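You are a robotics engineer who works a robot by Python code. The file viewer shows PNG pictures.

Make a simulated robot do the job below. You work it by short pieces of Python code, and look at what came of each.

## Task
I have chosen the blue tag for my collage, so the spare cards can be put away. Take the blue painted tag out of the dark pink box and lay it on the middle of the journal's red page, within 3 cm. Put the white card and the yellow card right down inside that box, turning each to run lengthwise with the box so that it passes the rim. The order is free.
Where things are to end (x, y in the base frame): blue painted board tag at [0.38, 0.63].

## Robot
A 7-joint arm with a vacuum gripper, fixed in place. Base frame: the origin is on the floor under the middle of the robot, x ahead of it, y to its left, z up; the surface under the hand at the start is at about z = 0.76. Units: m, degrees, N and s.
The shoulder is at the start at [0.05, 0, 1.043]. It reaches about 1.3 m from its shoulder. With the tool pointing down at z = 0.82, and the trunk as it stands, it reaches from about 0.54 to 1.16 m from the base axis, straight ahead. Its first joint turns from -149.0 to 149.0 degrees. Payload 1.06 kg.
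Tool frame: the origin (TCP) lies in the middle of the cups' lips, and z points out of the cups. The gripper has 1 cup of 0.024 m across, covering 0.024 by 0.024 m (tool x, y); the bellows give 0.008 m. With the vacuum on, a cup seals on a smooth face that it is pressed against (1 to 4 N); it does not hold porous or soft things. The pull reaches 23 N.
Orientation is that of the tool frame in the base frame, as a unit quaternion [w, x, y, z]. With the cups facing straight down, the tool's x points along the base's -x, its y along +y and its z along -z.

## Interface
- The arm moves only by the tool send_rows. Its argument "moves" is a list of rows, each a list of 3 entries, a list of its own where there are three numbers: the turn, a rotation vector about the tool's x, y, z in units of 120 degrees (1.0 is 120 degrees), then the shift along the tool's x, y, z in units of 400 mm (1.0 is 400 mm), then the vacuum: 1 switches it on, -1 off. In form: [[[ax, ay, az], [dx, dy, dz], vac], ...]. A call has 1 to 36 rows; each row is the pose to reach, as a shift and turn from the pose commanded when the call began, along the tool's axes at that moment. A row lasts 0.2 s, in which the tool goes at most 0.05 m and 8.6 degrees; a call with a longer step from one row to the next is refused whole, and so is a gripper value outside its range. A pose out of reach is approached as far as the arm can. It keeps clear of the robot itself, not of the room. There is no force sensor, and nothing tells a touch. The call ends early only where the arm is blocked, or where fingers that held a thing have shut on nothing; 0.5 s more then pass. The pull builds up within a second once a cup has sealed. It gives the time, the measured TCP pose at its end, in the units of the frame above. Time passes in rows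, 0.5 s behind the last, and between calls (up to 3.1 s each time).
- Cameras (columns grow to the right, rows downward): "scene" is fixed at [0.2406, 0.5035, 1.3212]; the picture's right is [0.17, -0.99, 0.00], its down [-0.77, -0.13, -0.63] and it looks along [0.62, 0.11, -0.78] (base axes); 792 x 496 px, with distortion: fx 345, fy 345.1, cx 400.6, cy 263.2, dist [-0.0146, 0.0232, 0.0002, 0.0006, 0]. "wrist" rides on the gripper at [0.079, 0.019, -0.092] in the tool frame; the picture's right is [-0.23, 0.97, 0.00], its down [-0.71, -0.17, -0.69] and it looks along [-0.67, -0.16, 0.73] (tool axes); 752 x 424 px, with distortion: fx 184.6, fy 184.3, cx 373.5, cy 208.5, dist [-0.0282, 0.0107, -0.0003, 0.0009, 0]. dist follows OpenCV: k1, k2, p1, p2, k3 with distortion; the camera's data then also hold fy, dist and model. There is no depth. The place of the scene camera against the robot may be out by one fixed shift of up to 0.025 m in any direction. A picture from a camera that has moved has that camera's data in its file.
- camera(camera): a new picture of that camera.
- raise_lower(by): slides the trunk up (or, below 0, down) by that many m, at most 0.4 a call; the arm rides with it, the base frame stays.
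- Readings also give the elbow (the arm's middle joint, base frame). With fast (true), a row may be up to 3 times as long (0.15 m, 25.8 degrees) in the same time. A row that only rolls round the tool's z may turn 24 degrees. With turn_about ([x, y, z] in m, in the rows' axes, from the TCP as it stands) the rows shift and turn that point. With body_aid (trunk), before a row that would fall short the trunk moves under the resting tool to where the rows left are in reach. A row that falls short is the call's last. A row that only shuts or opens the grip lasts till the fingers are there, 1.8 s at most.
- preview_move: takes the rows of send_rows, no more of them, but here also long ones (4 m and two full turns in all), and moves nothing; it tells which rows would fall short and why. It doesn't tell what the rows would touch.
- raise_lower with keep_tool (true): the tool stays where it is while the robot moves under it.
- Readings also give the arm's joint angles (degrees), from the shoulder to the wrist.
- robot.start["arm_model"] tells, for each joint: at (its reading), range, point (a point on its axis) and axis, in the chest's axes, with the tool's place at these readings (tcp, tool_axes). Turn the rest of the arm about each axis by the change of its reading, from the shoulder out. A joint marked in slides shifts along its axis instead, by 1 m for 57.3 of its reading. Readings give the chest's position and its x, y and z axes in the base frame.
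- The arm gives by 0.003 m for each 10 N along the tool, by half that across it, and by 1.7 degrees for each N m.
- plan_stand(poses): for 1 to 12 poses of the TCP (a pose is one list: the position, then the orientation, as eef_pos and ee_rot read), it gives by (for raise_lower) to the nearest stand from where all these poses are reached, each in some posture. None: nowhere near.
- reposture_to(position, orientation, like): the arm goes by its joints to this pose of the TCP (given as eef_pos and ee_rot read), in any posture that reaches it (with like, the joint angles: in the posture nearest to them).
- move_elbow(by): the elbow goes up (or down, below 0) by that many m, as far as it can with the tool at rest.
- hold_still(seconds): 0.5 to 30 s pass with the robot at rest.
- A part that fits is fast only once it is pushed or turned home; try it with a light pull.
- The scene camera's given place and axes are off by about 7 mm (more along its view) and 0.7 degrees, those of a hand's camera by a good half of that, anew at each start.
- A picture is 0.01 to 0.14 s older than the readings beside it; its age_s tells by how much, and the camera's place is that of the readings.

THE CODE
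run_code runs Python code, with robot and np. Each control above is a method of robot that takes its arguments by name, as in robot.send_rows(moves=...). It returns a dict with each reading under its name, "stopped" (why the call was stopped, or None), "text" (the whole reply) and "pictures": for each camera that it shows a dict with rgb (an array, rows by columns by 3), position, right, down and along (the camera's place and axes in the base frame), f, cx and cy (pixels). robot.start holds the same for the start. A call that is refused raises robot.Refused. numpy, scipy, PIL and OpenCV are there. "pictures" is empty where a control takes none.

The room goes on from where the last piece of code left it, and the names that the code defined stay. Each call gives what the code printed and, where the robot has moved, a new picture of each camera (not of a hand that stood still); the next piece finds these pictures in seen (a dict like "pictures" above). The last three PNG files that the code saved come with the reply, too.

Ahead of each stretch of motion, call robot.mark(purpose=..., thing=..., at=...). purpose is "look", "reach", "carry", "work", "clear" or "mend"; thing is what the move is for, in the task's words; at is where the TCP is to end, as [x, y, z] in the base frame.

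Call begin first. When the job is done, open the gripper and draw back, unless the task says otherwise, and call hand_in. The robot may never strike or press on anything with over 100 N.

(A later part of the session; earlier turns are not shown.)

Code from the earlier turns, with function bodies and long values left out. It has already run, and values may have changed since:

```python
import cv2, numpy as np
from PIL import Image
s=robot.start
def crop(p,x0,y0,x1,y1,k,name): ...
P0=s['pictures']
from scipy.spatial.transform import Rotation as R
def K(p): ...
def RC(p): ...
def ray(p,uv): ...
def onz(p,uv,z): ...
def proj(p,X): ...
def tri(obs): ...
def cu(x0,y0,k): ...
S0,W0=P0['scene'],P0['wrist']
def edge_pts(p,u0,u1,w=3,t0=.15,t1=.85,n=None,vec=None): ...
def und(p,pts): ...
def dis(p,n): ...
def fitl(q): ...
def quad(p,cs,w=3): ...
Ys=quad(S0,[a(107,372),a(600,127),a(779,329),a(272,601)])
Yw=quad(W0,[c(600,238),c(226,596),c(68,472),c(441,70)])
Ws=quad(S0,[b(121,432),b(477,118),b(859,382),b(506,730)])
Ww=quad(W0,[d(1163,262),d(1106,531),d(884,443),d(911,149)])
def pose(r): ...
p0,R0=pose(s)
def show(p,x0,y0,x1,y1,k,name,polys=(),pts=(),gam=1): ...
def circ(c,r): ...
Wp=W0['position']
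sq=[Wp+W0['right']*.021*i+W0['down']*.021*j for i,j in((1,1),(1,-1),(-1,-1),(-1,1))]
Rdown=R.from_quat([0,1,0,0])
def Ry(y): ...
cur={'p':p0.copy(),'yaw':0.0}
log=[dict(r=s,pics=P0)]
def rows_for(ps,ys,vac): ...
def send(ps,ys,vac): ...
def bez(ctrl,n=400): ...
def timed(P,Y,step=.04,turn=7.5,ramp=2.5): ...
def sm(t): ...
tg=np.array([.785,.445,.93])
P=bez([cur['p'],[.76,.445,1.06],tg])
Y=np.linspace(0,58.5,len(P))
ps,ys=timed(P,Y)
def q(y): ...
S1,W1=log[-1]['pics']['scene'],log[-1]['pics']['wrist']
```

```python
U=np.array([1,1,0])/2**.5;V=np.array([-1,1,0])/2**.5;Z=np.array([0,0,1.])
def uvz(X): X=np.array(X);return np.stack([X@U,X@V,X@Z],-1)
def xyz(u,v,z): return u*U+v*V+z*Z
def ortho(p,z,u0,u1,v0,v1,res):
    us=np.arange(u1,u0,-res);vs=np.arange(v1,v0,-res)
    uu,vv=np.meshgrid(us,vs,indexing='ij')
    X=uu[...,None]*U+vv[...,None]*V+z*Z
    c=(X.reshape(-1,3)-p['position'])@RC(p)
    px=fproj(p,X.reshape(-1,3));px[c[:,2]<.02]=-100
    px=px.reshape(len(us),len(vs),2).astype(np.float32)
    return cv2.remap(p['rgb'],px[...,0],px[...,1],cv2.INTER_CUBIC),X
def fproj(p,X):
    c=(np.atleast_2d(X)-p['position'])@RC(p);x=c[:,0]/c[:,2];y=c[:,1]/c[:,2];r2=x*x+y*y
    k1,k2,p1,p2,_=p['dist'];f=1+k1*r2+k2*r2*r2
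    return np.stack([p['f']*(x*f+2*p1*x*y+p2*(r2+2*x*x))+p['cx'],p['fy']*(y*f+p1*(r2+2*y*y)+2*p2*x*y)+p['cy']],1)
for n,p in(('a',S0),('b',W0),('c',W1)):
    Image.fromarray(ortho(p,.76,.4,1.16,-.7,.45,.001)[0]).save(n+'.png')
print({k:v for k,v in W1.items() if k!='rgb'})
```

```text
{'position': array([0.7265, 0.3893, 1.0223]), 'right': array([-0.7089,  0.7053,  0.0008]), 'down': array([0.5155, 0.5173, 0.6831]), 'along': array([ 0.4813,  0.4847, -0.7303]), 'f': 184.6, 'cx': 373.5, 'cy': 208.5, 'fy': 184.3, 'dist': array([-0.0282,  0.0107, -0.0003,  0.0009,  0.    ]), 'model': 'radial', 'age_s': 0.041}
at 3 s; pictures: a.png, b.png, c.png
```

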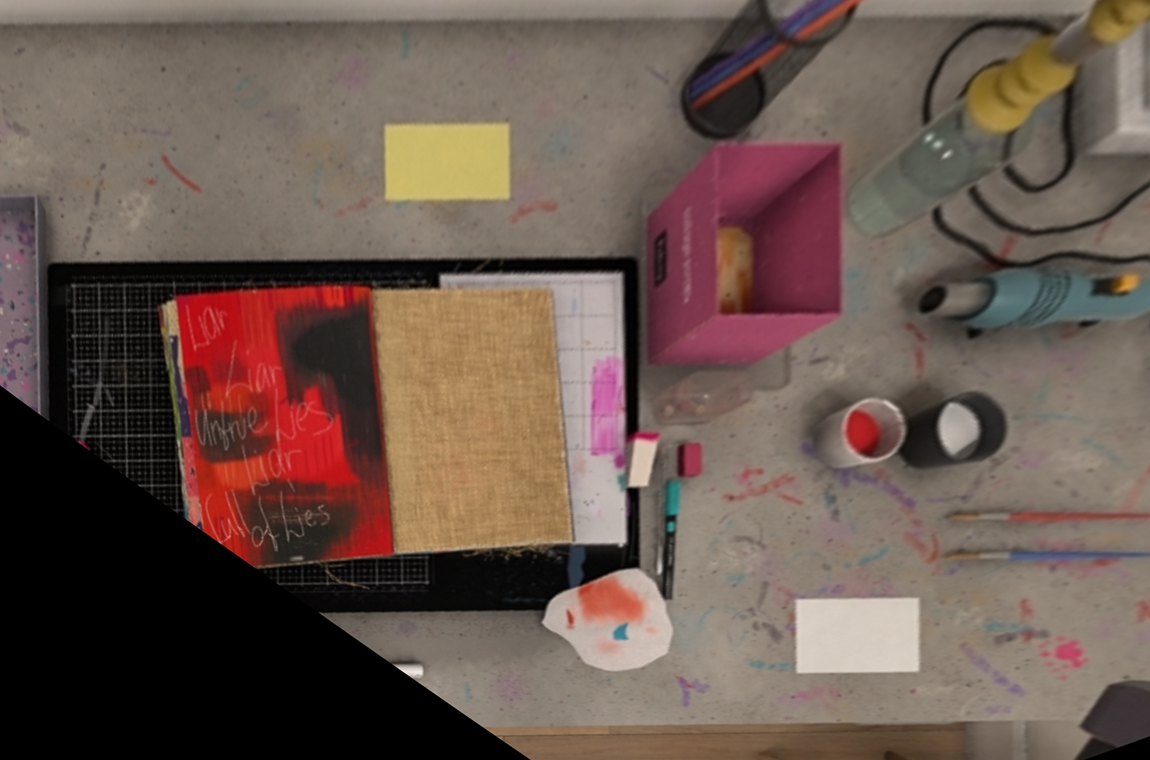

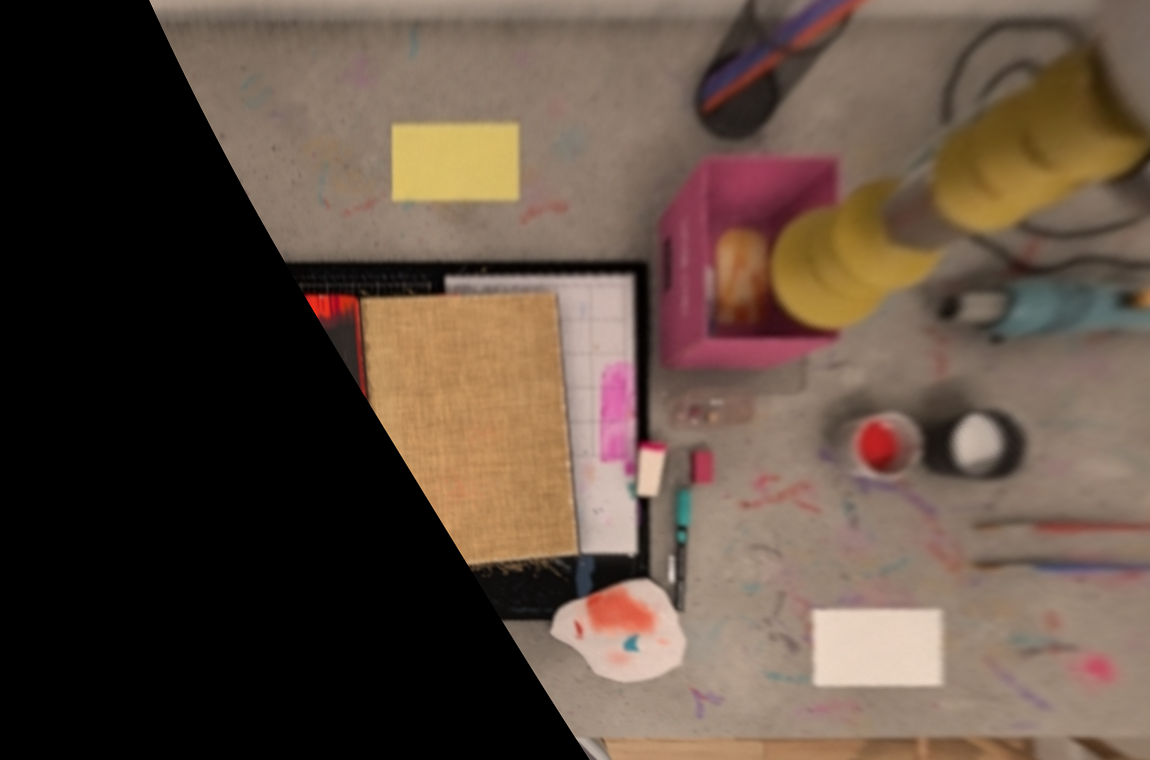

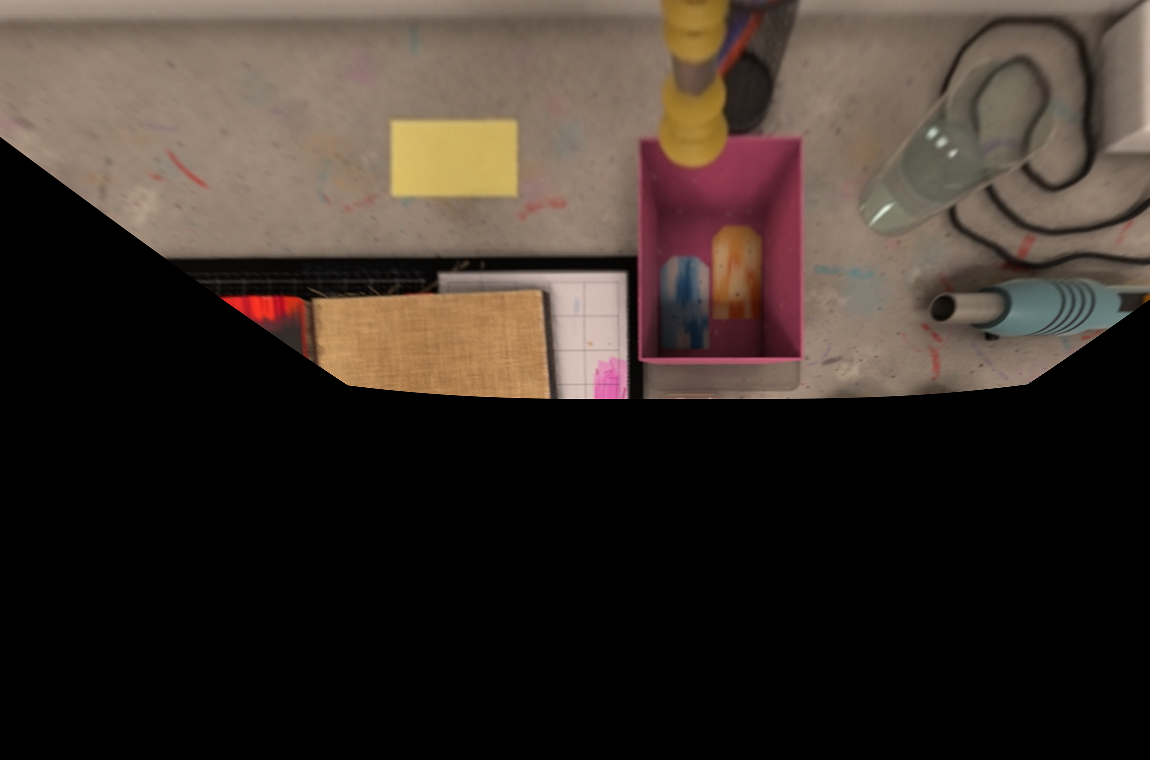

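```python
show(W1,260,35,440,220,6,'a.png',gam=.8)
show(W0,340,145,430,225,12,'b.png',gam=.8)
show(S1,425,160,535,275,10,'c.png',gam=.8)
Yw1=quad(W1,fproj(W1,np.array([onz(W0,u,.76)+U*.003 for u in Yw])));print(Yw1)
for u,v in zip(Yw,Yw1): print(tri([(W0,u),(W1,v)]))
for l in log:
    p,Rr=pose(l['r']);w=l['pics']['wrist'];print(Rr.inv().apply(w['position']-p),Rr.inv().apply(RC(w).T))
```

```text
[[522.5069 210.5791]
 [460.0091 210.7491]
 [474.0677 178.5816]
 [546.5991 178.9555]]
(array([0.6923, 0.7753, 0.7599]), [0.0014, 0.0014])
(array([0.7813, 0.6851, 0.762 ]), [0.001, 0.001])
(array([0.7281, 0.6311, 0.7619]), [0.0016, 0.0016])
(array([0.6392, 0.7212, 0.76  ]), [0.002, 0.002])
[ 0.0795  0.0214 -0.0919] [[-0.2334  0.9723  0.0005]
 [-0.7074 -0.1695 -0.6862]
 [-0.6672 -0.1604  0.7274]]
[ 0.0788  0.0192 -0.0917] [[-0.2364  0.9716 -0.0003]
 [-0.7083 -0.1726 -0.6845]
 [-0.6651 -0.1616  0.729 ]]
at 3 s; pictures: a.png, b.png, c.png
```

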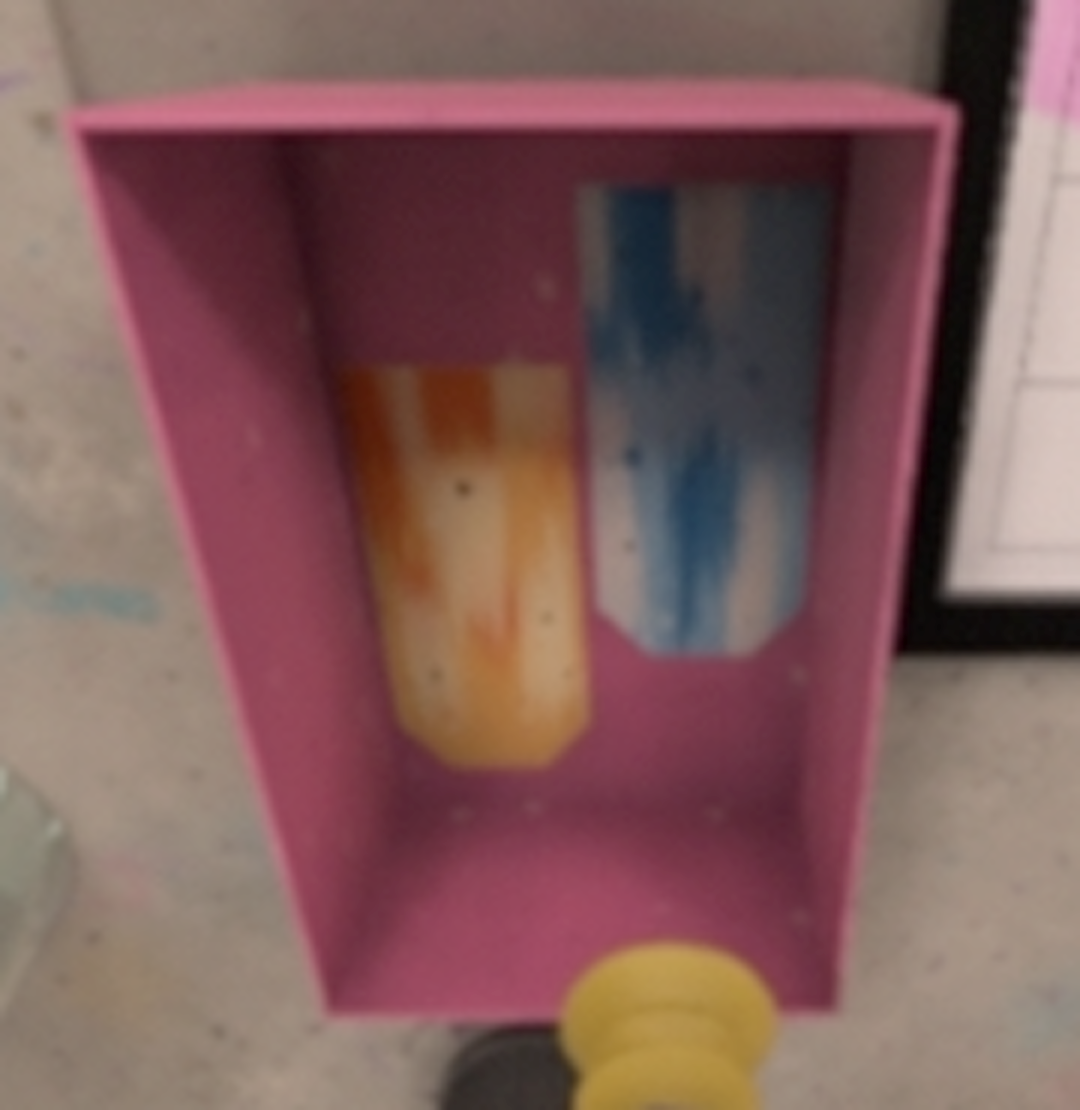

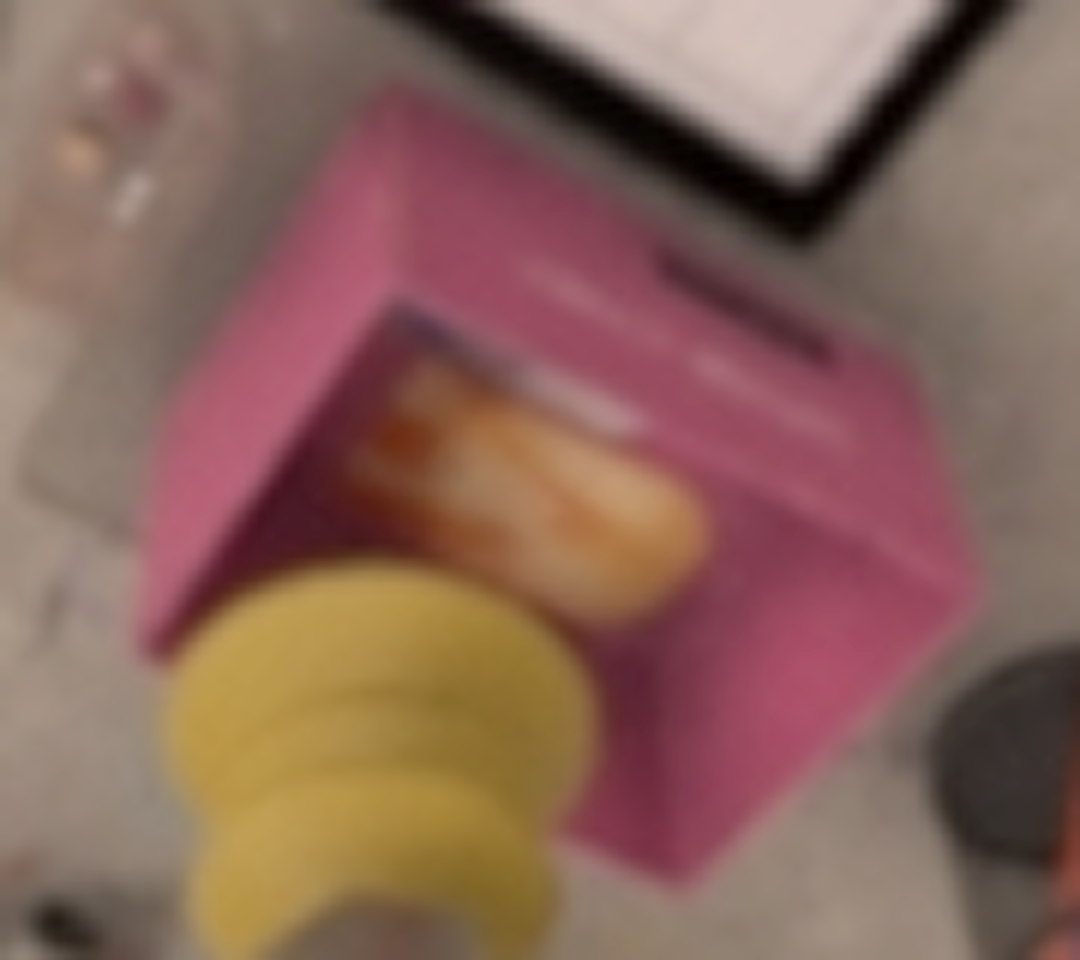

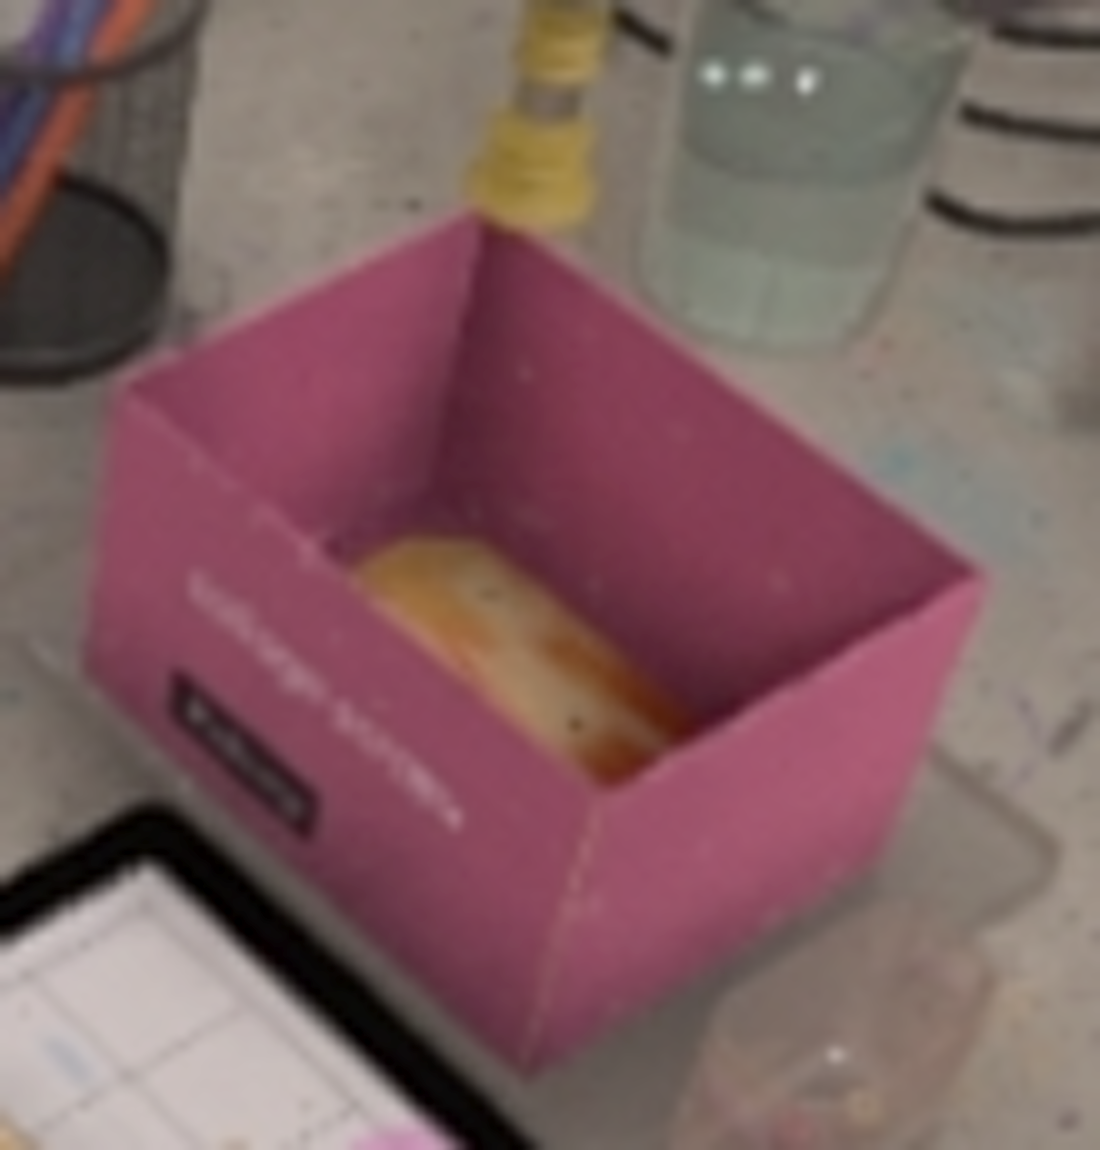

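```python
from scipy.optimize import least_squares
MT=np.array([.079,.0192,-.092])
MR=np.array([[-0.2349,0.9720,0.],[-0.7078,-0.1710,-0.6853],[-0.6661,-0.1610,0.7282]]).T
MR=R.from_matrix(MR).as_matrix()
def toolpose(w):
    Rt=RC(w)@MR.T;return w['position']-Rt@MT,Rt
views={'S':S0,'W0':W0,'W1':W1}
obs=[] # (view,point,uv,sigma)
def add(v,names,uvs,sg):
    for n,u in zip(names,uvs): obs.append((v,n,np.array(u,float),sg))
YN=['t_Y%d'%i for i in range(4)];WN=['t_W%d'%i for i in range(4)]
add('S',YN,Ys,.25);add('W0',YN,Yw,.25);add('W1',YN,Yw1,.25);add('S',WN,Ws,.25);add('W0',WN,Ww,.25)
a=cu(260,35,6);b=cu(340,145,12);c=cu(425,160,10)
add('W1',['bA','bB','bC','bD','bCb','bDb'],[a(842,1019),a(323,1020),a(66,115),a(961,106),a(262,82),a(868,77)],.5)
add('W0',['bA','bB','bC','bD','bDb','bAb'],[b(986,597),b(685,895),b(135,660),b(397,283),b(395,80),b(905,355)],.7)
add('S',['bA','bB','bC','bD','bAb','bDb','bCb'],[c(113,385),c(477,207),c(990,573),c(602,795),c(80,668),c(527,1082),c(880,862)],.5)
add('W1',['f_dot','f_dot2'],[a(463,488),a(436,677)],.3);add('S',['f_dot','f_dot2'],[c(576,722),c(491,593)],.3)
cups=[(toolpose(W0)[0],cu(460,0,6)(268,915)),(toolpose(W1)[0],c(531,190))]
cupw=np.array(a(669,1024))
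print('cupw',cupw)
def match(pa,pb,u,v,z=.76,h=.025,sr=.025,res=.001,blur=1.5):
    A,_=ortho(pa,z,u-h-1e-6,u+h,v-h-1e-6,v+h,res);B,_=ortho(pb,z,u-h-sr-1e-6,u+h+sr,v-h-sr-1e-6,v+h+sr,res)
    f=lambda I:cv2.GaussianBlur(I.astype(np.float32),(0,0),blur)-cv2.GaussianBlur(I.astype(np.float32),(0,0),blur*6)
    m=cv2.matchTemplate(f(B),f(A),cv2.TM_CCOEFF_NORMED);i,j=np.unravel_index(m.argmax(),m.shape)
    if not(0<i<m.shape[0]-1 and 0<j<m.shape[1]-1): return 0,None
    di=.5*(m[i-1,j]-m[i+1,j])/(m[i-1,j]-2*m[i,j]+m[i+1,j]);dj=.5*(m[i,j-1]-m[i,j+1])/(m[i,j-1]-2*m[i,j]+m[i,j+1])
    return m.max(),fproj(pb,xyz(u+sr-(i+di)*res,v+sr-(j+dj)*res,z))[0]
feat=[(180,173),(535,210),(405,48),(918,350),(765,487),(690,690),(1065,655),(135,205),(1025,610),(770,665),(925,545)]
for k,(X,Y_) in enumerate(feat):
    u,v=1.16-Y_*.001,.45-X*.001;got=False
    for vn in('W0','W1'):
        sc,uv=match(S0,views[vn],u,v,sr=.03)
        print(k,vn,round(float(sc),2),end='; ')
        if sc>.72: add(vn,['t_m%d'%k],[uv],.4);got=True
    if got: add('S',['t_m%d'%k],[fproj(S0,xyz(u,v,.76))[0]],.4)
def corr_w(w,x,d=np.zeros(6)):
    p,Rt=toolpose(w);p=p+d[:3];Rt=R.from_rotvec(d[3:]).as_matrix()@Rt
    M=Rt@R.from_rotvec(x[9:12]).as_matrix()@MR
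    return dict(w,position=p+Rt@(MT+x[6:9]),right=M[:,0],down=M[:,1],along=M[:,2])
def corr_s(sn,x):
    M=R.from_rotvec(x[3:6]).as_matrix()@RC(S0)
    return dict(sn,position=S0['position']+x[:3],right=M[:,0],down=M[:,1],along=M[:,2])
def toolcam(w,x):
    M=R.from_rotvec(x[9:12]).as_matrix()@MR
    return dict(w,position=MT+x[6:9],right=M[:,0],down=M[:,1],along=M[:,2])
def boxpts(bx):
    u,v,th,L,Wd,zt,zb=bx;e1=np.cos(th)*U+np.sin(th)*V;e2=np.cross(Z,e1);o={}
    for n,(i,j) in dict(A=(1,1),B=(1,-1),C=(-1,-1),D=(-1,1)).items():
        o['b'+n]=xyz(u,v,zt)+e1*i*L/2+e2*j*Wd/2;o['b'+n+'b']=xyz(u,v,zb)+e1*i*L/2+e2*j*Wd/2
    return o
def BA(verbose=True):
    names=sorted({o[1] for o in obs if o[1][0] in 'tf'});wv=[v for v in views if v!='S']
    x0=[0]*12+[.76]+[.87,-.265,0,.15,.107,.84,.762]+[0]*(6*len(wv));idx={}
    for n in names:
        o=[o for o in obs if o[1]==n][-1];X=onz(views[o[0]],o[2],.76);idx[n]=len(x0);x0+=list(X[:2] if n[0]=='t' else X)
    def unpack(x):
        cams={'S':corr_s(S0,x)}
        for i,v in enumerate(wv): cams[v]=corr_w(views[v],x,x[20+6*i:26+6*i])
        pts=boxpts(x[13:20])
        for n in names: i=idx[n];pts[n]=np.r_[x[i:i+2],x[12]] if n[0]=='t' else x[i:i+3]
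        return cams,pts
    def res(x):
        cams,pts=unpack(x)
        r=[(fproj(cams[v],pts[n])[0]-u)/sg for v,n,u,sg in obs]
        r+=[(fproj(cams['S'],X)[0]-u)/.7 for X,u in cups]
        r+=[(fproj(toolcam(W0,x),np.zeros(3))[0]-cupw)/.7]
        r+=[x[:3]/.015,x[3:6]/.012,x[6:9]/.003,x[9:12]/.006,(x[20:20+6*len(wv)].reshape(-1,6)/([.0007]*3+[.0015]*3)).ravel()]
        return np.concatenate(r)
    so=least_squares(res,np.array(x0,float),loss='soft_l1',f_scale=2,x_scale=.001)
    x=so.x;sd=np.sqrt(np.diag(np.linalg.pinv(so.jac.T@so.jac)))
    if verbose:
        print('\nrms',np.sqrt((so.fun**2).mean()));print('scene',x[:6],sd[:6]);print('wrist',x[6:12],sd[6:12]);print('table',x[12],sd[12]);print('box',x[13:20],sd[13:20]);print(x[20:20+6*len(wv)].reshape(-1,6))
        for i,o in enumerate(obs):
            if np.abs(so.fun[2*i:2*i+2]).max()>2.5: print('out',o[0],o[1],so.fun[2*i:2*i+2])
    return x,*unpack(x)
X_,cams,pts=BA()
print({k:uvz(v) for k,v in pts.items() if k[0]=='f'})
tagpx=[a(576,184),a(836,183),a(805,610),a(750,657),a(645,657),a(597,609)]
print(uvz([onz(cams['W1'],u,pts['f_dot'][2]) for u in tagpx]))
```

```text
cupw [371.0833 205.25  ]
0 W0 0.0; 0 W1 0.95; 1 W0 0.77; 1 W1 0.82; 2 W0 0.83; 2 W1 0.82; 3 W0 0.77; 3 W1 0.8; 4 W0 0.92; 4 W1 0.0; 5 W0 0.95; 5 W1 0.0; 6 W0 0.89; 6 W1 0.0; 7 W0 0.0; 7 W1 0.36; 8 W0 0.9; 8 W1 0.0; 9 W0 0.6; 9 W1 0.0; 10 W0 0.81; 10 W1 0.0; 
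rms 0.5098688492141008
scene [-0.0041  0.0028  0.0161 -0.008   0.0048 -0.0069] [0.0029 0.002  0.0018 0.0024 0.0026 0.0041]
wrist [ 0.003   0.0017 -0.0014 -0.0045 -0.001  -0.0002] [0.0012 0.0008 0.0014 0.0021 0.0021 0.0044]
table 0.7610898037224739 0.0017516693895409375
box [ 0.8672 -0.2573  0.0044  0.1479  0.1084  0.8506  0.7634] [0.0012 0.0009 0.0051 0.001  0.0008 0.0015 0.0019]
[[ 0.      0.0001 -0.0001  0.0006  0.0005 -0.0002]
 [ 0.0002 -0.0001  0.0004  0.0003 -0.0006  0.0002]]
{'f_dot': array([ 0.8614, -0.2843,  0.7654]), 'f_dot2': array([ 0.904 , -0.2963,  0.7666])}
[[ 0.8079 -0.2564  0.7654]
 [ 0.8077 -0.2079  0.7654]
 [ 0.8883 -0.2075  0.7654]
 [ 0.8998 -0.2199  0.7654]
 [ 0.8998 -0.2453  0.7654]
 [ 0.8881 -0.2563  0.7654]]
at 3 s; pictures: none, as the robot has not moved
```

```python
Sc=cams['S'];tp1,Rt1=toolpose(W1);print(tp1,uvz(tp1))
e=cu(390,100,5)
for nm,px in(('lb',e(353,247)),('rb',e(405,259)),('lt',e(362,160)),('hous',e(665,310))):
    o,d=ray(Sc,px)
    print(nm,[uvz(o+d*((tp1-o)@V+dv)/(d@V)-tp1) for dv in(0,.01,.02,.03)])
S1c=corr_s(S1,X_);S0c=corr_s(S0,X_)
def tb(tp,Rt,lo,hi):
    P=lambda *a:tp+Rt@np.array(a)
    return [[P(x,y,z) for x,y in((lo[0],lo[1]),(hi[0],lo[1]),(hi[0],hi[1]),(lo[0],hi[1]))] for z in(lo[2],hi[2])]
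for nm,sc,w,box,k in(('a.png',S1c,W1,(440,100,560,200),9),('b.png',S0c,W0,(460,0,620,180),6)):
    tp,Rt=toolpose(w)
    show(sc,*box,k,nm,[circ(tp,.012),circ(tp+[0,0,.055],.021),circ(tp+[0,0,.096],.031)]+tb(tp,Rt,[-.04,-.01,-.09],[-.02,.01,-.055]),[tp+Rt@(MT+X_[6:9])],gam=.7)
show(cams['W1'],260,170,500,424,4,'c.png',[circ(tp1,.012),circ(tp1+[0,0,.055],.021),circ(tp1+[0,0,.096],.031)]+tb(tp1,Rt1,[-.04,-.01,-.09],[-.02,.01,-.055]),gam=.7)
```

```text
[0.7837 0.4467 0.9301] [ 0.87   -0.2382  0.9301]
lb [array([0.0573, 0.    , 0.0327]), array([0.0479, 0.01  , 0.0414]), array([0.0385, 0.02  , 0.0502]), array([0.0292, 0.03  , 0.0589])]
rb [array([0.0307, 0.    , 0.0419]), array([0.0219, 0.01  , 0.0504]), array([0.0132, 0.02  , 0.0589]), array([0.0044, 0.03  , 0.0675])]
lt [array([ 0.0597, -0.    ,  0.0673]), array([0.0503, 0.01  , 0.0753]), array([0.0409, 0.02  , 0.0832]), array([0.0314, 0.03  , 0.0911])]
hous [array([-0.0796,  0.    ,  0.0833]), array([-0.0858,  0.01  ,  0.0908]), array([-0.0919,  0.02  ,  0.0984]), array([-0.0981,  0.03  ,  0.1059])]
at 3 s; pictures: a.png, b.png, c.png
```

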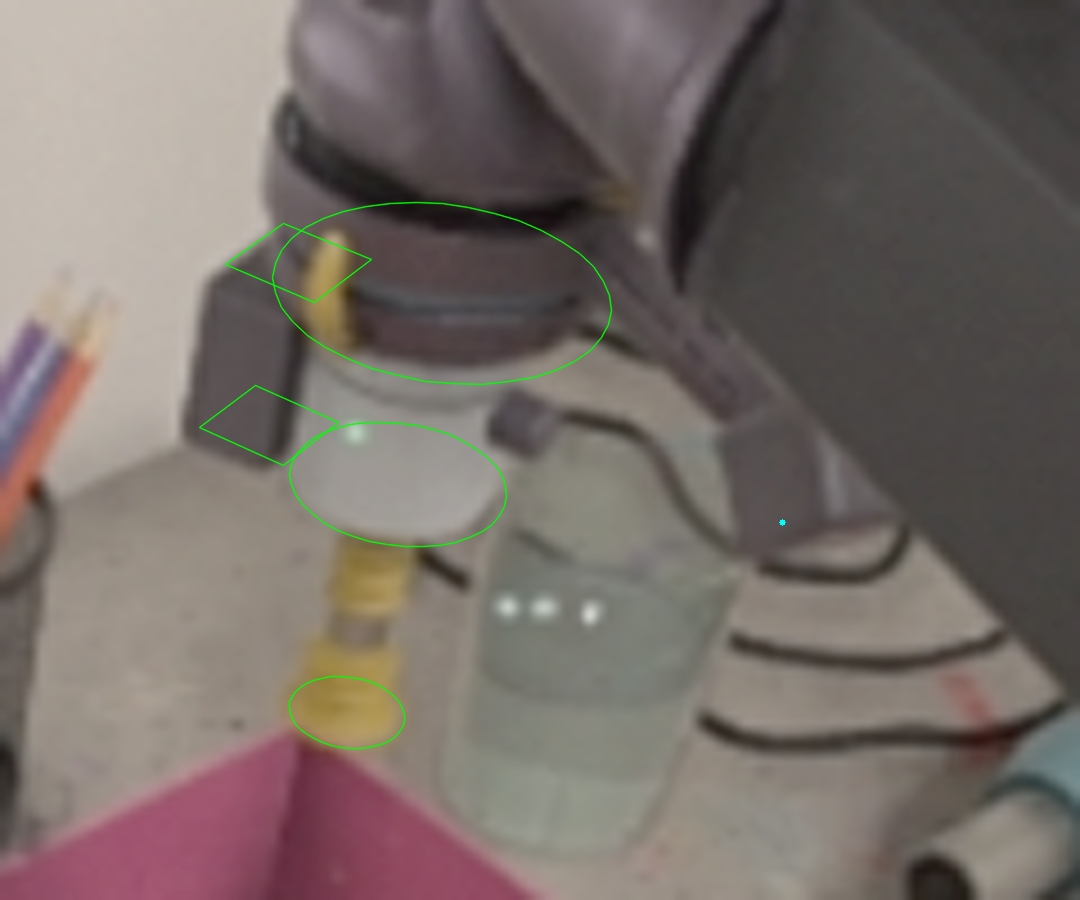

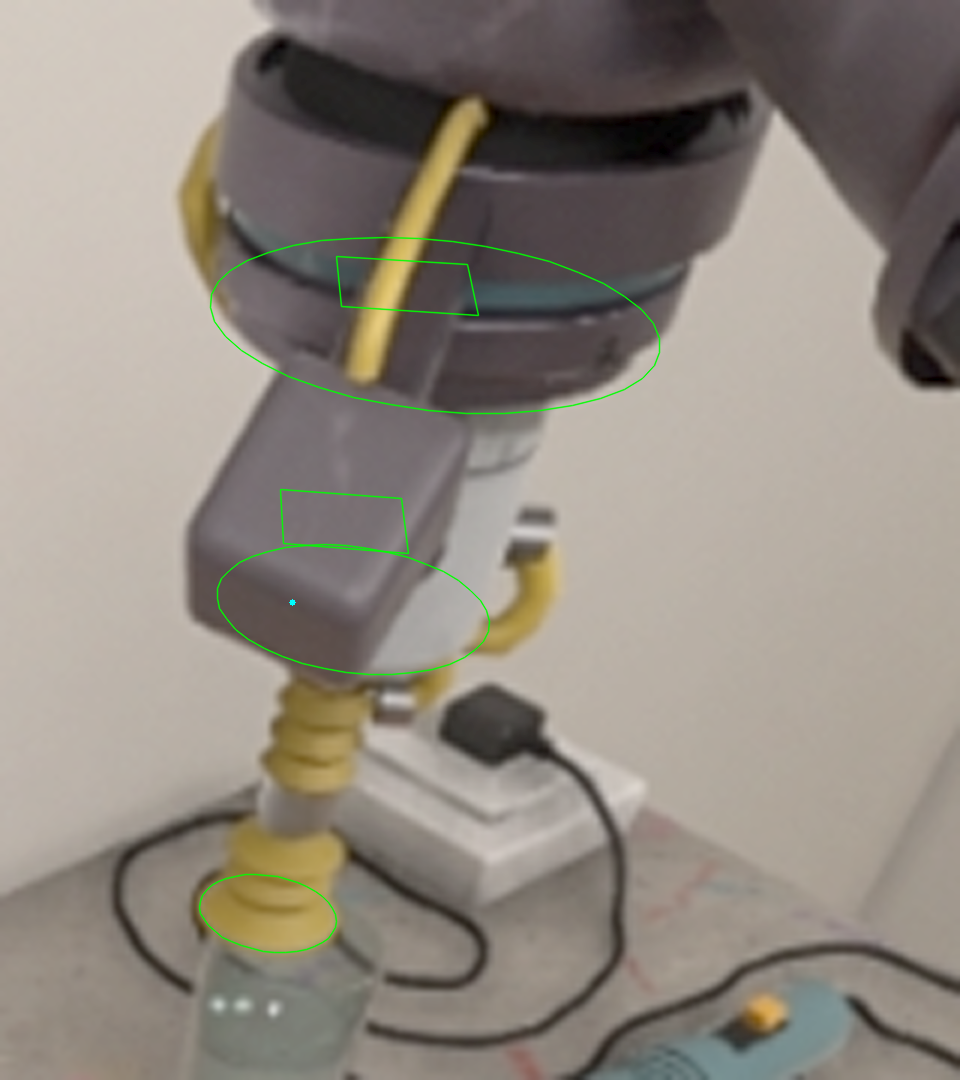

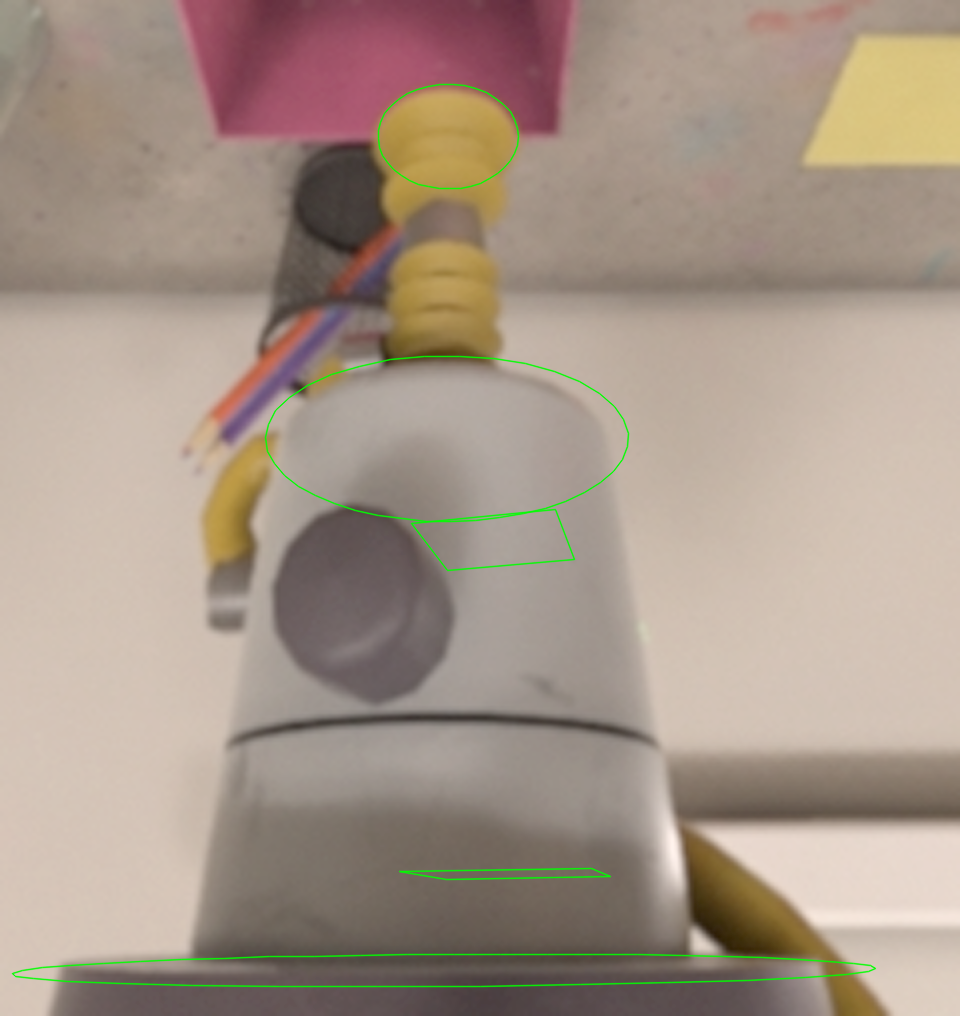

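```python
cur['p']=np.array([.7838,.4468,.9301])
tg=xyz(.853,-.2335,.80)
P=bez([cur['p'],tg+[0,0,.09],tg+[0,0,.05],tg]);Y=np.full(len(P),58.5)
ps,ys=timed(P,Y,step=.03,ramp=2)
robot.mark(purpose='reach',thing='blue painted tag',at=xyz(.853,-.2335,.763).tolist())
r=send(ps,ys,-1)
S2,W2=log[-1]['pics']['scene'],log[-1]['pics']['wrist']
print(uvz(toolpose(W2)[0]),uvz(r['eef_pos']))
tagX=np.array([onz(cams['W1'],u,.7655) for u in tagpx])
rim=[pts['b'+n] for n in 'ABCD']
show(corr_w(W2,X_),130,0,560,330,3,'a.png',[tagX,rim],gam=.7)
show(W2,260,20,460,220,6,'b.png',gam=.6)
show(S2,410,150,570,290,6,'c.png',gam=.8)
```

```text
t: 4.7
eef_pos: [0.7703, 0.4381, 0.7987]
ee_rot: [-0.001, -0.49, 0.872, 0.0]
joint angles: [-31.2, 86.5, 10.4, 10.4, 0.0, -86.5, -27.5]
elbow: [0.6854, 0.3839, 0.9988]
joints allow a turn about the tool's z of: [200.0, -140.0]
trunk travel left (down, up): [-0.538, 0.172]
chest position: [0.0, -0.0001, 1.0438]
chest axes: [[1.0, 0.0, 0.0], [0.0, 1.0, -0.0001], [0.0, 0.0001, 1.0]] 
stopped: None cmd {'p': array([0.7683, 0.4381, 0.8   ]), 'yaw': 58.5}
[ 0.8539 -0.2368  0.7996] [ 0.8545 -0.2349  0.7987]
at 5 s; pictures: scene, wrist, a.png, b.png, c.png
```

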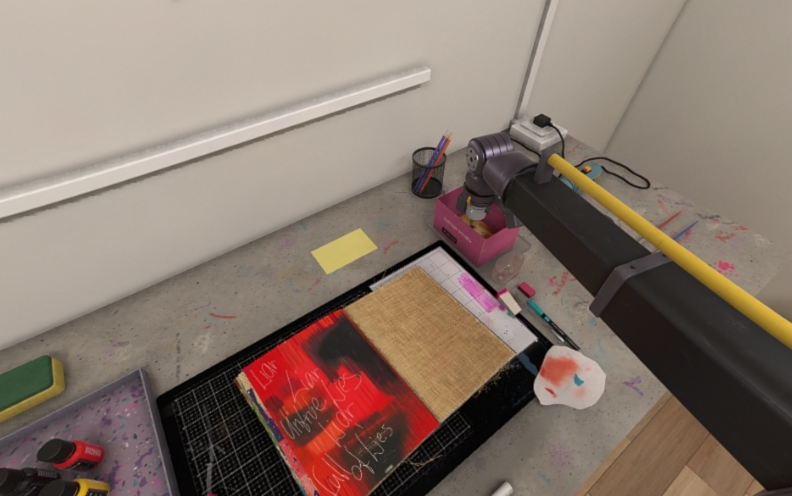

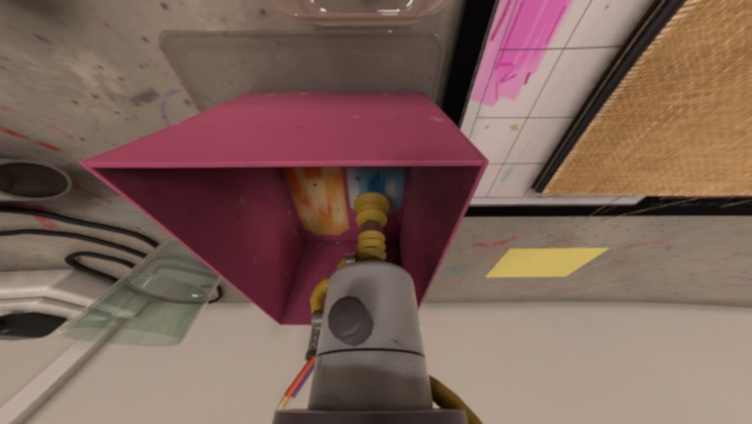

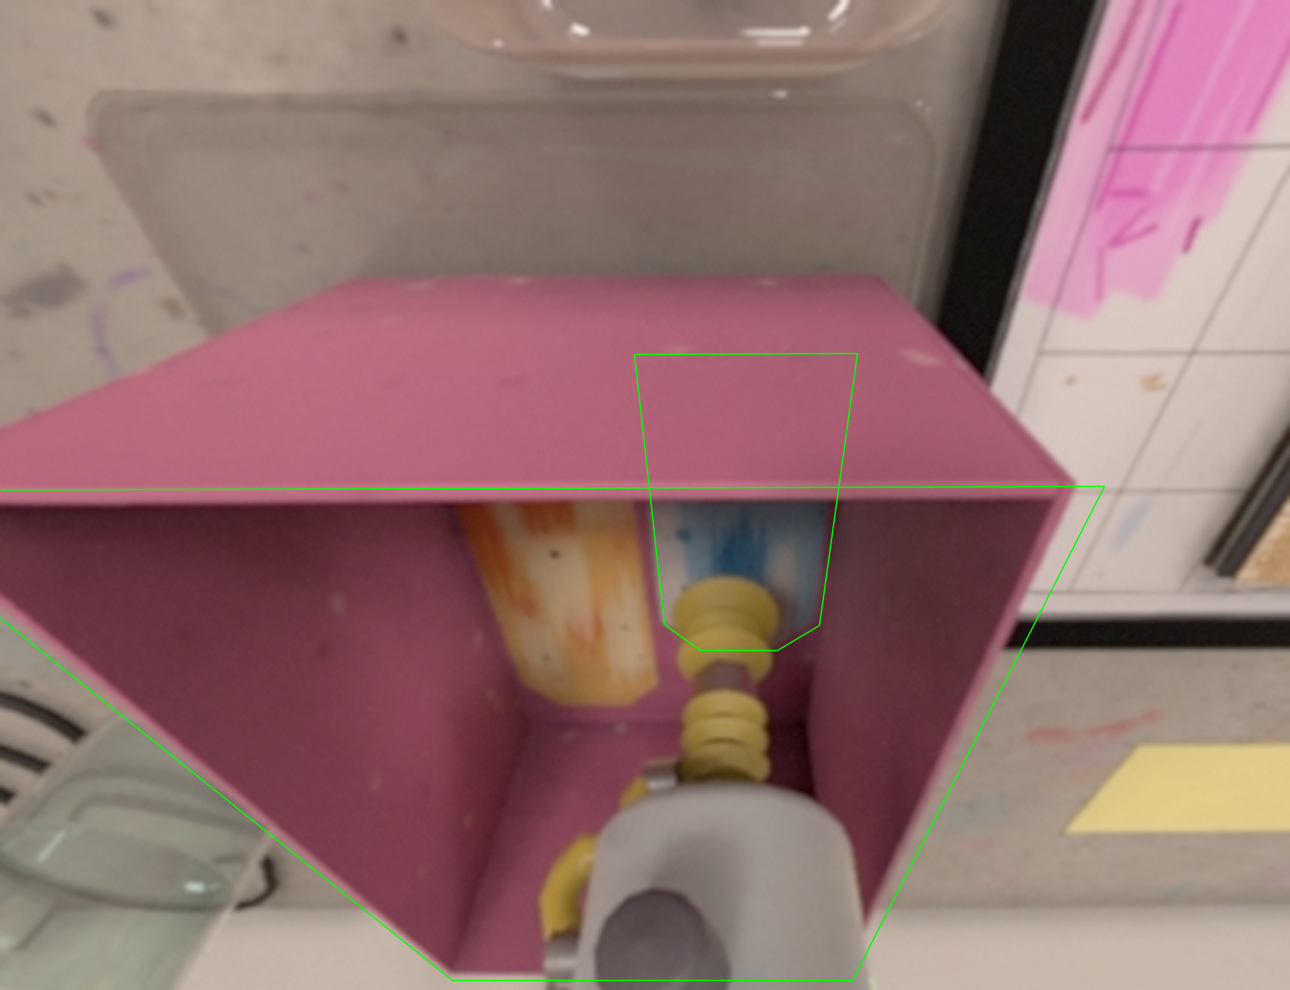

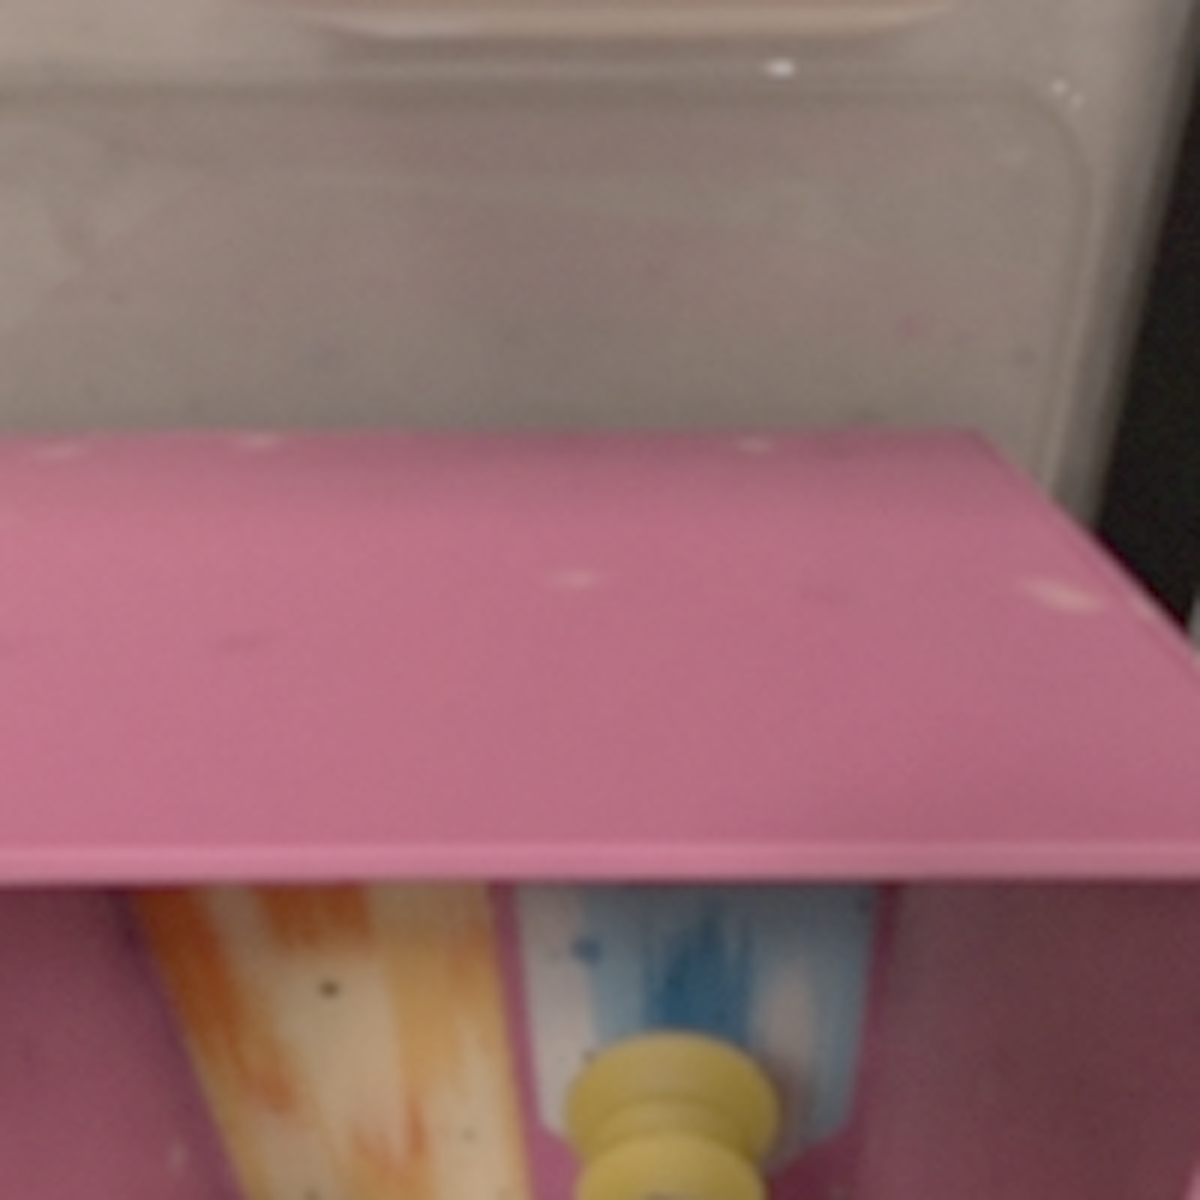

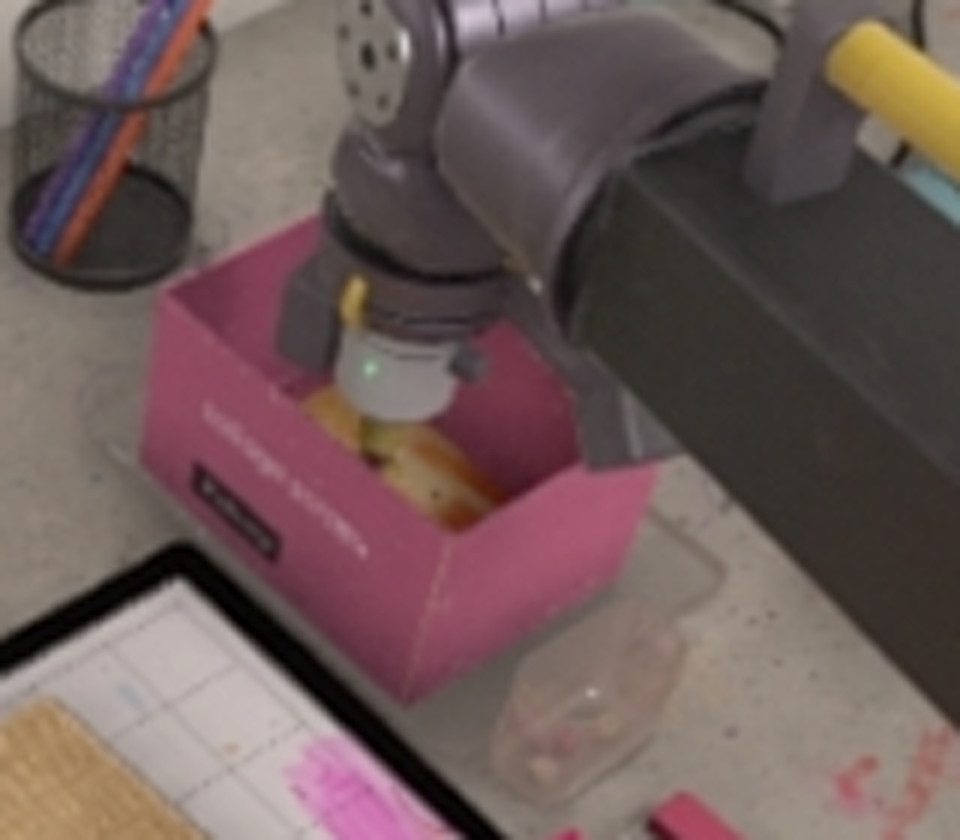

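```python
log[0]['cmd']=(p0+[-.0012,.0018,.0001],0.);log[1]['cmd']=(np.array([.7838,.4468,.9301]),58.5);log[2]['cmd']=(cur['p'].copy(),58.5)
_send=send
def send(ps,ys,vac):
    r=_send(ps,ys,vac);log[-1]['cmd']=(cur['p'].copy(),cur['yaw'])
    print('uvz cmd',uvz(cur['p']),'read',uvz(r['eef_pos']),'cam',uvz(toolpose(log[-1]['pics']['wrist'])[0]));return r
for l in log:
    tp,Rt=toolpose(l['pics']['wrist']);p,Rr=pose(l['r']);c,y=l['cmd']
    print(tp-c,p-c,np.degrees((R.from_matrix(Rt)*Ry(y).inv()).as_rotvec()),np.degrees((Rr*Ry(y).inv()).as_rotvec()))
def wview(l,wc=.6):
    w=l['pics']['wrist'];tp,Rt=toolpose(w);p,Rr=pose(l['r']);c,y=l['cmd']
    pp=wc*c+(1-wc)/2*(tp+p);Rm=R.concatenate([Ry(y),R.from_matrix(Rt),Rr]).mean(weights=[.4,.3,.3]).as_matrix();M=Rm@MR
    return dict(w,position=pp+Rm@MT,right=M[:,0],down=M[:,1],along=M[:,2])
views.update(W0=wview(log[0]),W1=wview(log[1]),W2=wview(log[2]))
cups=[(toolpose(views['W0'])[0],cups[0][1]),(toolpose(views['W1'])[0],cups[1][1])]
a3=cu(130,0,3);b6=cu(260,20,6);a=cu(260,35,6)
add('W2',['bD','bDb','bCb','bB','bC'],[a3(1076,484),b6(977,428),a3(357,277),a3(447,975),(79.5,162.5)],.8)
add('W2',['f_dot','f_dot2','f_bl','f_d3'],[b6(329,988),a3(546,659),b6(586,949),b6(468,1134)],.3)
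add('W1',['f_bl','f_d3'],[a(633,456),a(547,617)],.3)
add('W2',['f_p1','f_p2'],[a3(1070,380),a3(1152,383)],.3);a5=cu(280,0,5);add('W1',['f_p1','f_p2'],[a5(813,357),a5(895,359)],.3)
Yw2=quad(W2,fproj(corr_w(views['W2'],X_),np.array([pts[n] for n in YN])));add('W2',YN,Yw2,.35)
X_,cams,pts=BA()
print({k:uvz(v) for k,v in pts.items() if k[0]=='f'})
print(uvz([onz(cams['W1'],u,pts['f_bl'][2]) for u in tagpx]))
print(uvz(toolpose(views['W2'])[0]+X_[32:35]))
```

```text
[ 0.0008  0.0005 -0.0001] [ 0.0012 -0.0018 -0.0001] [-0.039  -0.061   0.0888] [0. 0. 0.]
[-0.0001 -0.0001 -0.    ] [-0.0002 -0.0001  0.0003] [-0.0888  0.1591  0.2321] [-0.056   0.1     0.3216]
[ 0.003  -0.0017 -0.0004] [ 0.002   0.     -0.0013] [-0.1583  0.125   0.2221] [-0.056   0.1     0.1656]

rms 0.56057968724669
scene [-0.0063  0.0019  0.0174 -0.007   0.0047 -0.0061] [0.0024 0.0019 0.0015 0.0022 0.0024 0.0041]
wrist [ 0.0038  0.0019 -0.0025 -0.0046 -0.     -0.0014] [0.0011 0.0007 0.0012 0.0018 0.0017 0.0043]
table 0.7615424460951231 0.0013669232430051628
box [ 0.8667 -0.257   0.0043  0.1484  0.1088  0.8504  0.7622] [0.0012 0.0007 0.0048 0.0007 0.0006 0.0013 0.0015]
[[ 0.      0.0002  0.      0.0009  0.0001 -0.0001]
 [-0.0002  0.0002  0.0001  0.0009  0.0006  0.0011]
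 [ 0.0004 -0.0003  0.0002 -0.0012 -0.0012 -0.0008]]
{'f_bl': array([ 0.8543, -0.2467,  0.7653]), 'f_d3': array([ 0.8896, -0.2678,  0.765 ]), 'f_dot': array([ 0.8609, -0.2839,  0.7651]), 'f_dot2': array([ 0.9038, -0.296 ,  0.7658]), 'f_p1': array([ 0.8116, -0.1577,  0.7676]), 'f_p2': array([ 0.8119, -0.1393,  0.7683])}
[[ 0.8071 -0.256   0.7653]
 [ 0.8068 -0.2073  0.7653]
 [ 0.8878 -0.2068  0.7653]
 [ 0.8993 -0.2193  0.7653]
 [ 0.8993 -0.2447  0.7653]
 [ 0.8876 -0.2558  0.7653]]
[ 0.8536 -0.235   0.7999]
at 5 s; pictures: none, as the robot has not moved
```

```python
g=lambda z,du=0,dv=0:xyz(.853+du,-.2335+dv,z)
ps=[g(.792),g(.779),g(.769),g(.764),g(.7615)]+[g(.7615)]*2
r=send(ps,[58.5]*7,[-1,-1,-1,1,1,1,1])
show(log[-1]['pics']['scene'],410,150,570,290,6,'c.png',gam=.8)
robot.mark(purpose='carry',thing='blue painted tag',at=[.38,.63,.79])
ps=[g(.766,0,-.0003),g(.777,.001,-.002),g(.797,.002,-.005),g(.825,.003,-.007),g(.853,.003,-.007),g(.872,.002,-.006),g(.88,0,-.004)]
r=send(ps,[58.5]*len(ps),1)
show(log[-1]['pics']['wrist'],230,60,500,300,4,'a.png',gam=.8)
show(log[-1]['pics']['scene'],410,150,570,290,6,'b.png',gam=.8)
```

```text
t: 6.2
eef_pos: [0.7684, 0.437, 0.7647]
ee_rot: [-0.001, -0.49, 0.872, 0.0]
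joint angles: [-31.3, 84.1, 10.5, 10.5, 0.0, -84.1, -27.4]
elbow: [0.6852, 0.3873, 0.9679]
joints allow a turn about the tool's z of: [200.0, -140.0]
trunk travel left (down, up): [-0.538, 0.172]
chest position: [-0.0004, -0.0003, 1.0439]
chest axes: [[1.0, 0.0, 0.0004], [0.0, 1.0, 0.0002], [-0.0004, -0.0002, 1.0]] 
stopped: None cmd {'p': array([0.7683, 0.4381, 0.7615]), 'yaw': 58.5}
uvz cmd [ 0.853  -0.2335  0.7615] read [ 0.8523 -0.2343  0.7647] cam [ 0.8528 -0.2345  0.764 ]
t: 8.0
eef_pos: [0.7718, 0.4353, 0.8791]
ee_rot: [-0.001, -0.49, 0.872, 0.0]
joint angles: [-31.1, 92.0, 10.4, 10.4, 0.0, -92.0, -27.6]
elbow: [0.6828, 0.3833, 1.0701]
joints allow a turn about the tool's z of: [200.0, -140.0]
trunk travel left (down, up): [-0.538, 0.172]
chest position: [-0.0001, -0.0001, 1.0438]
chest axes: [[1.0, 0.0, 0.0001], [0.0, 1.0, -0.0001], [-0.0001, 0.0001, 1.0]] 
stopped: None cmd {'p': array([0.7711, 0.4352, 0.88  ]), 'yaw': 58.5}
uvz cmd [ 0.853  -0.2375  0.88  ] read [ 0.8535 -0.2379  0.8791] cam [ 0.8525 -0.2393  0.88  ]
at 8 s; pictures: scene, wrist, c.png, a.png, b.png
```

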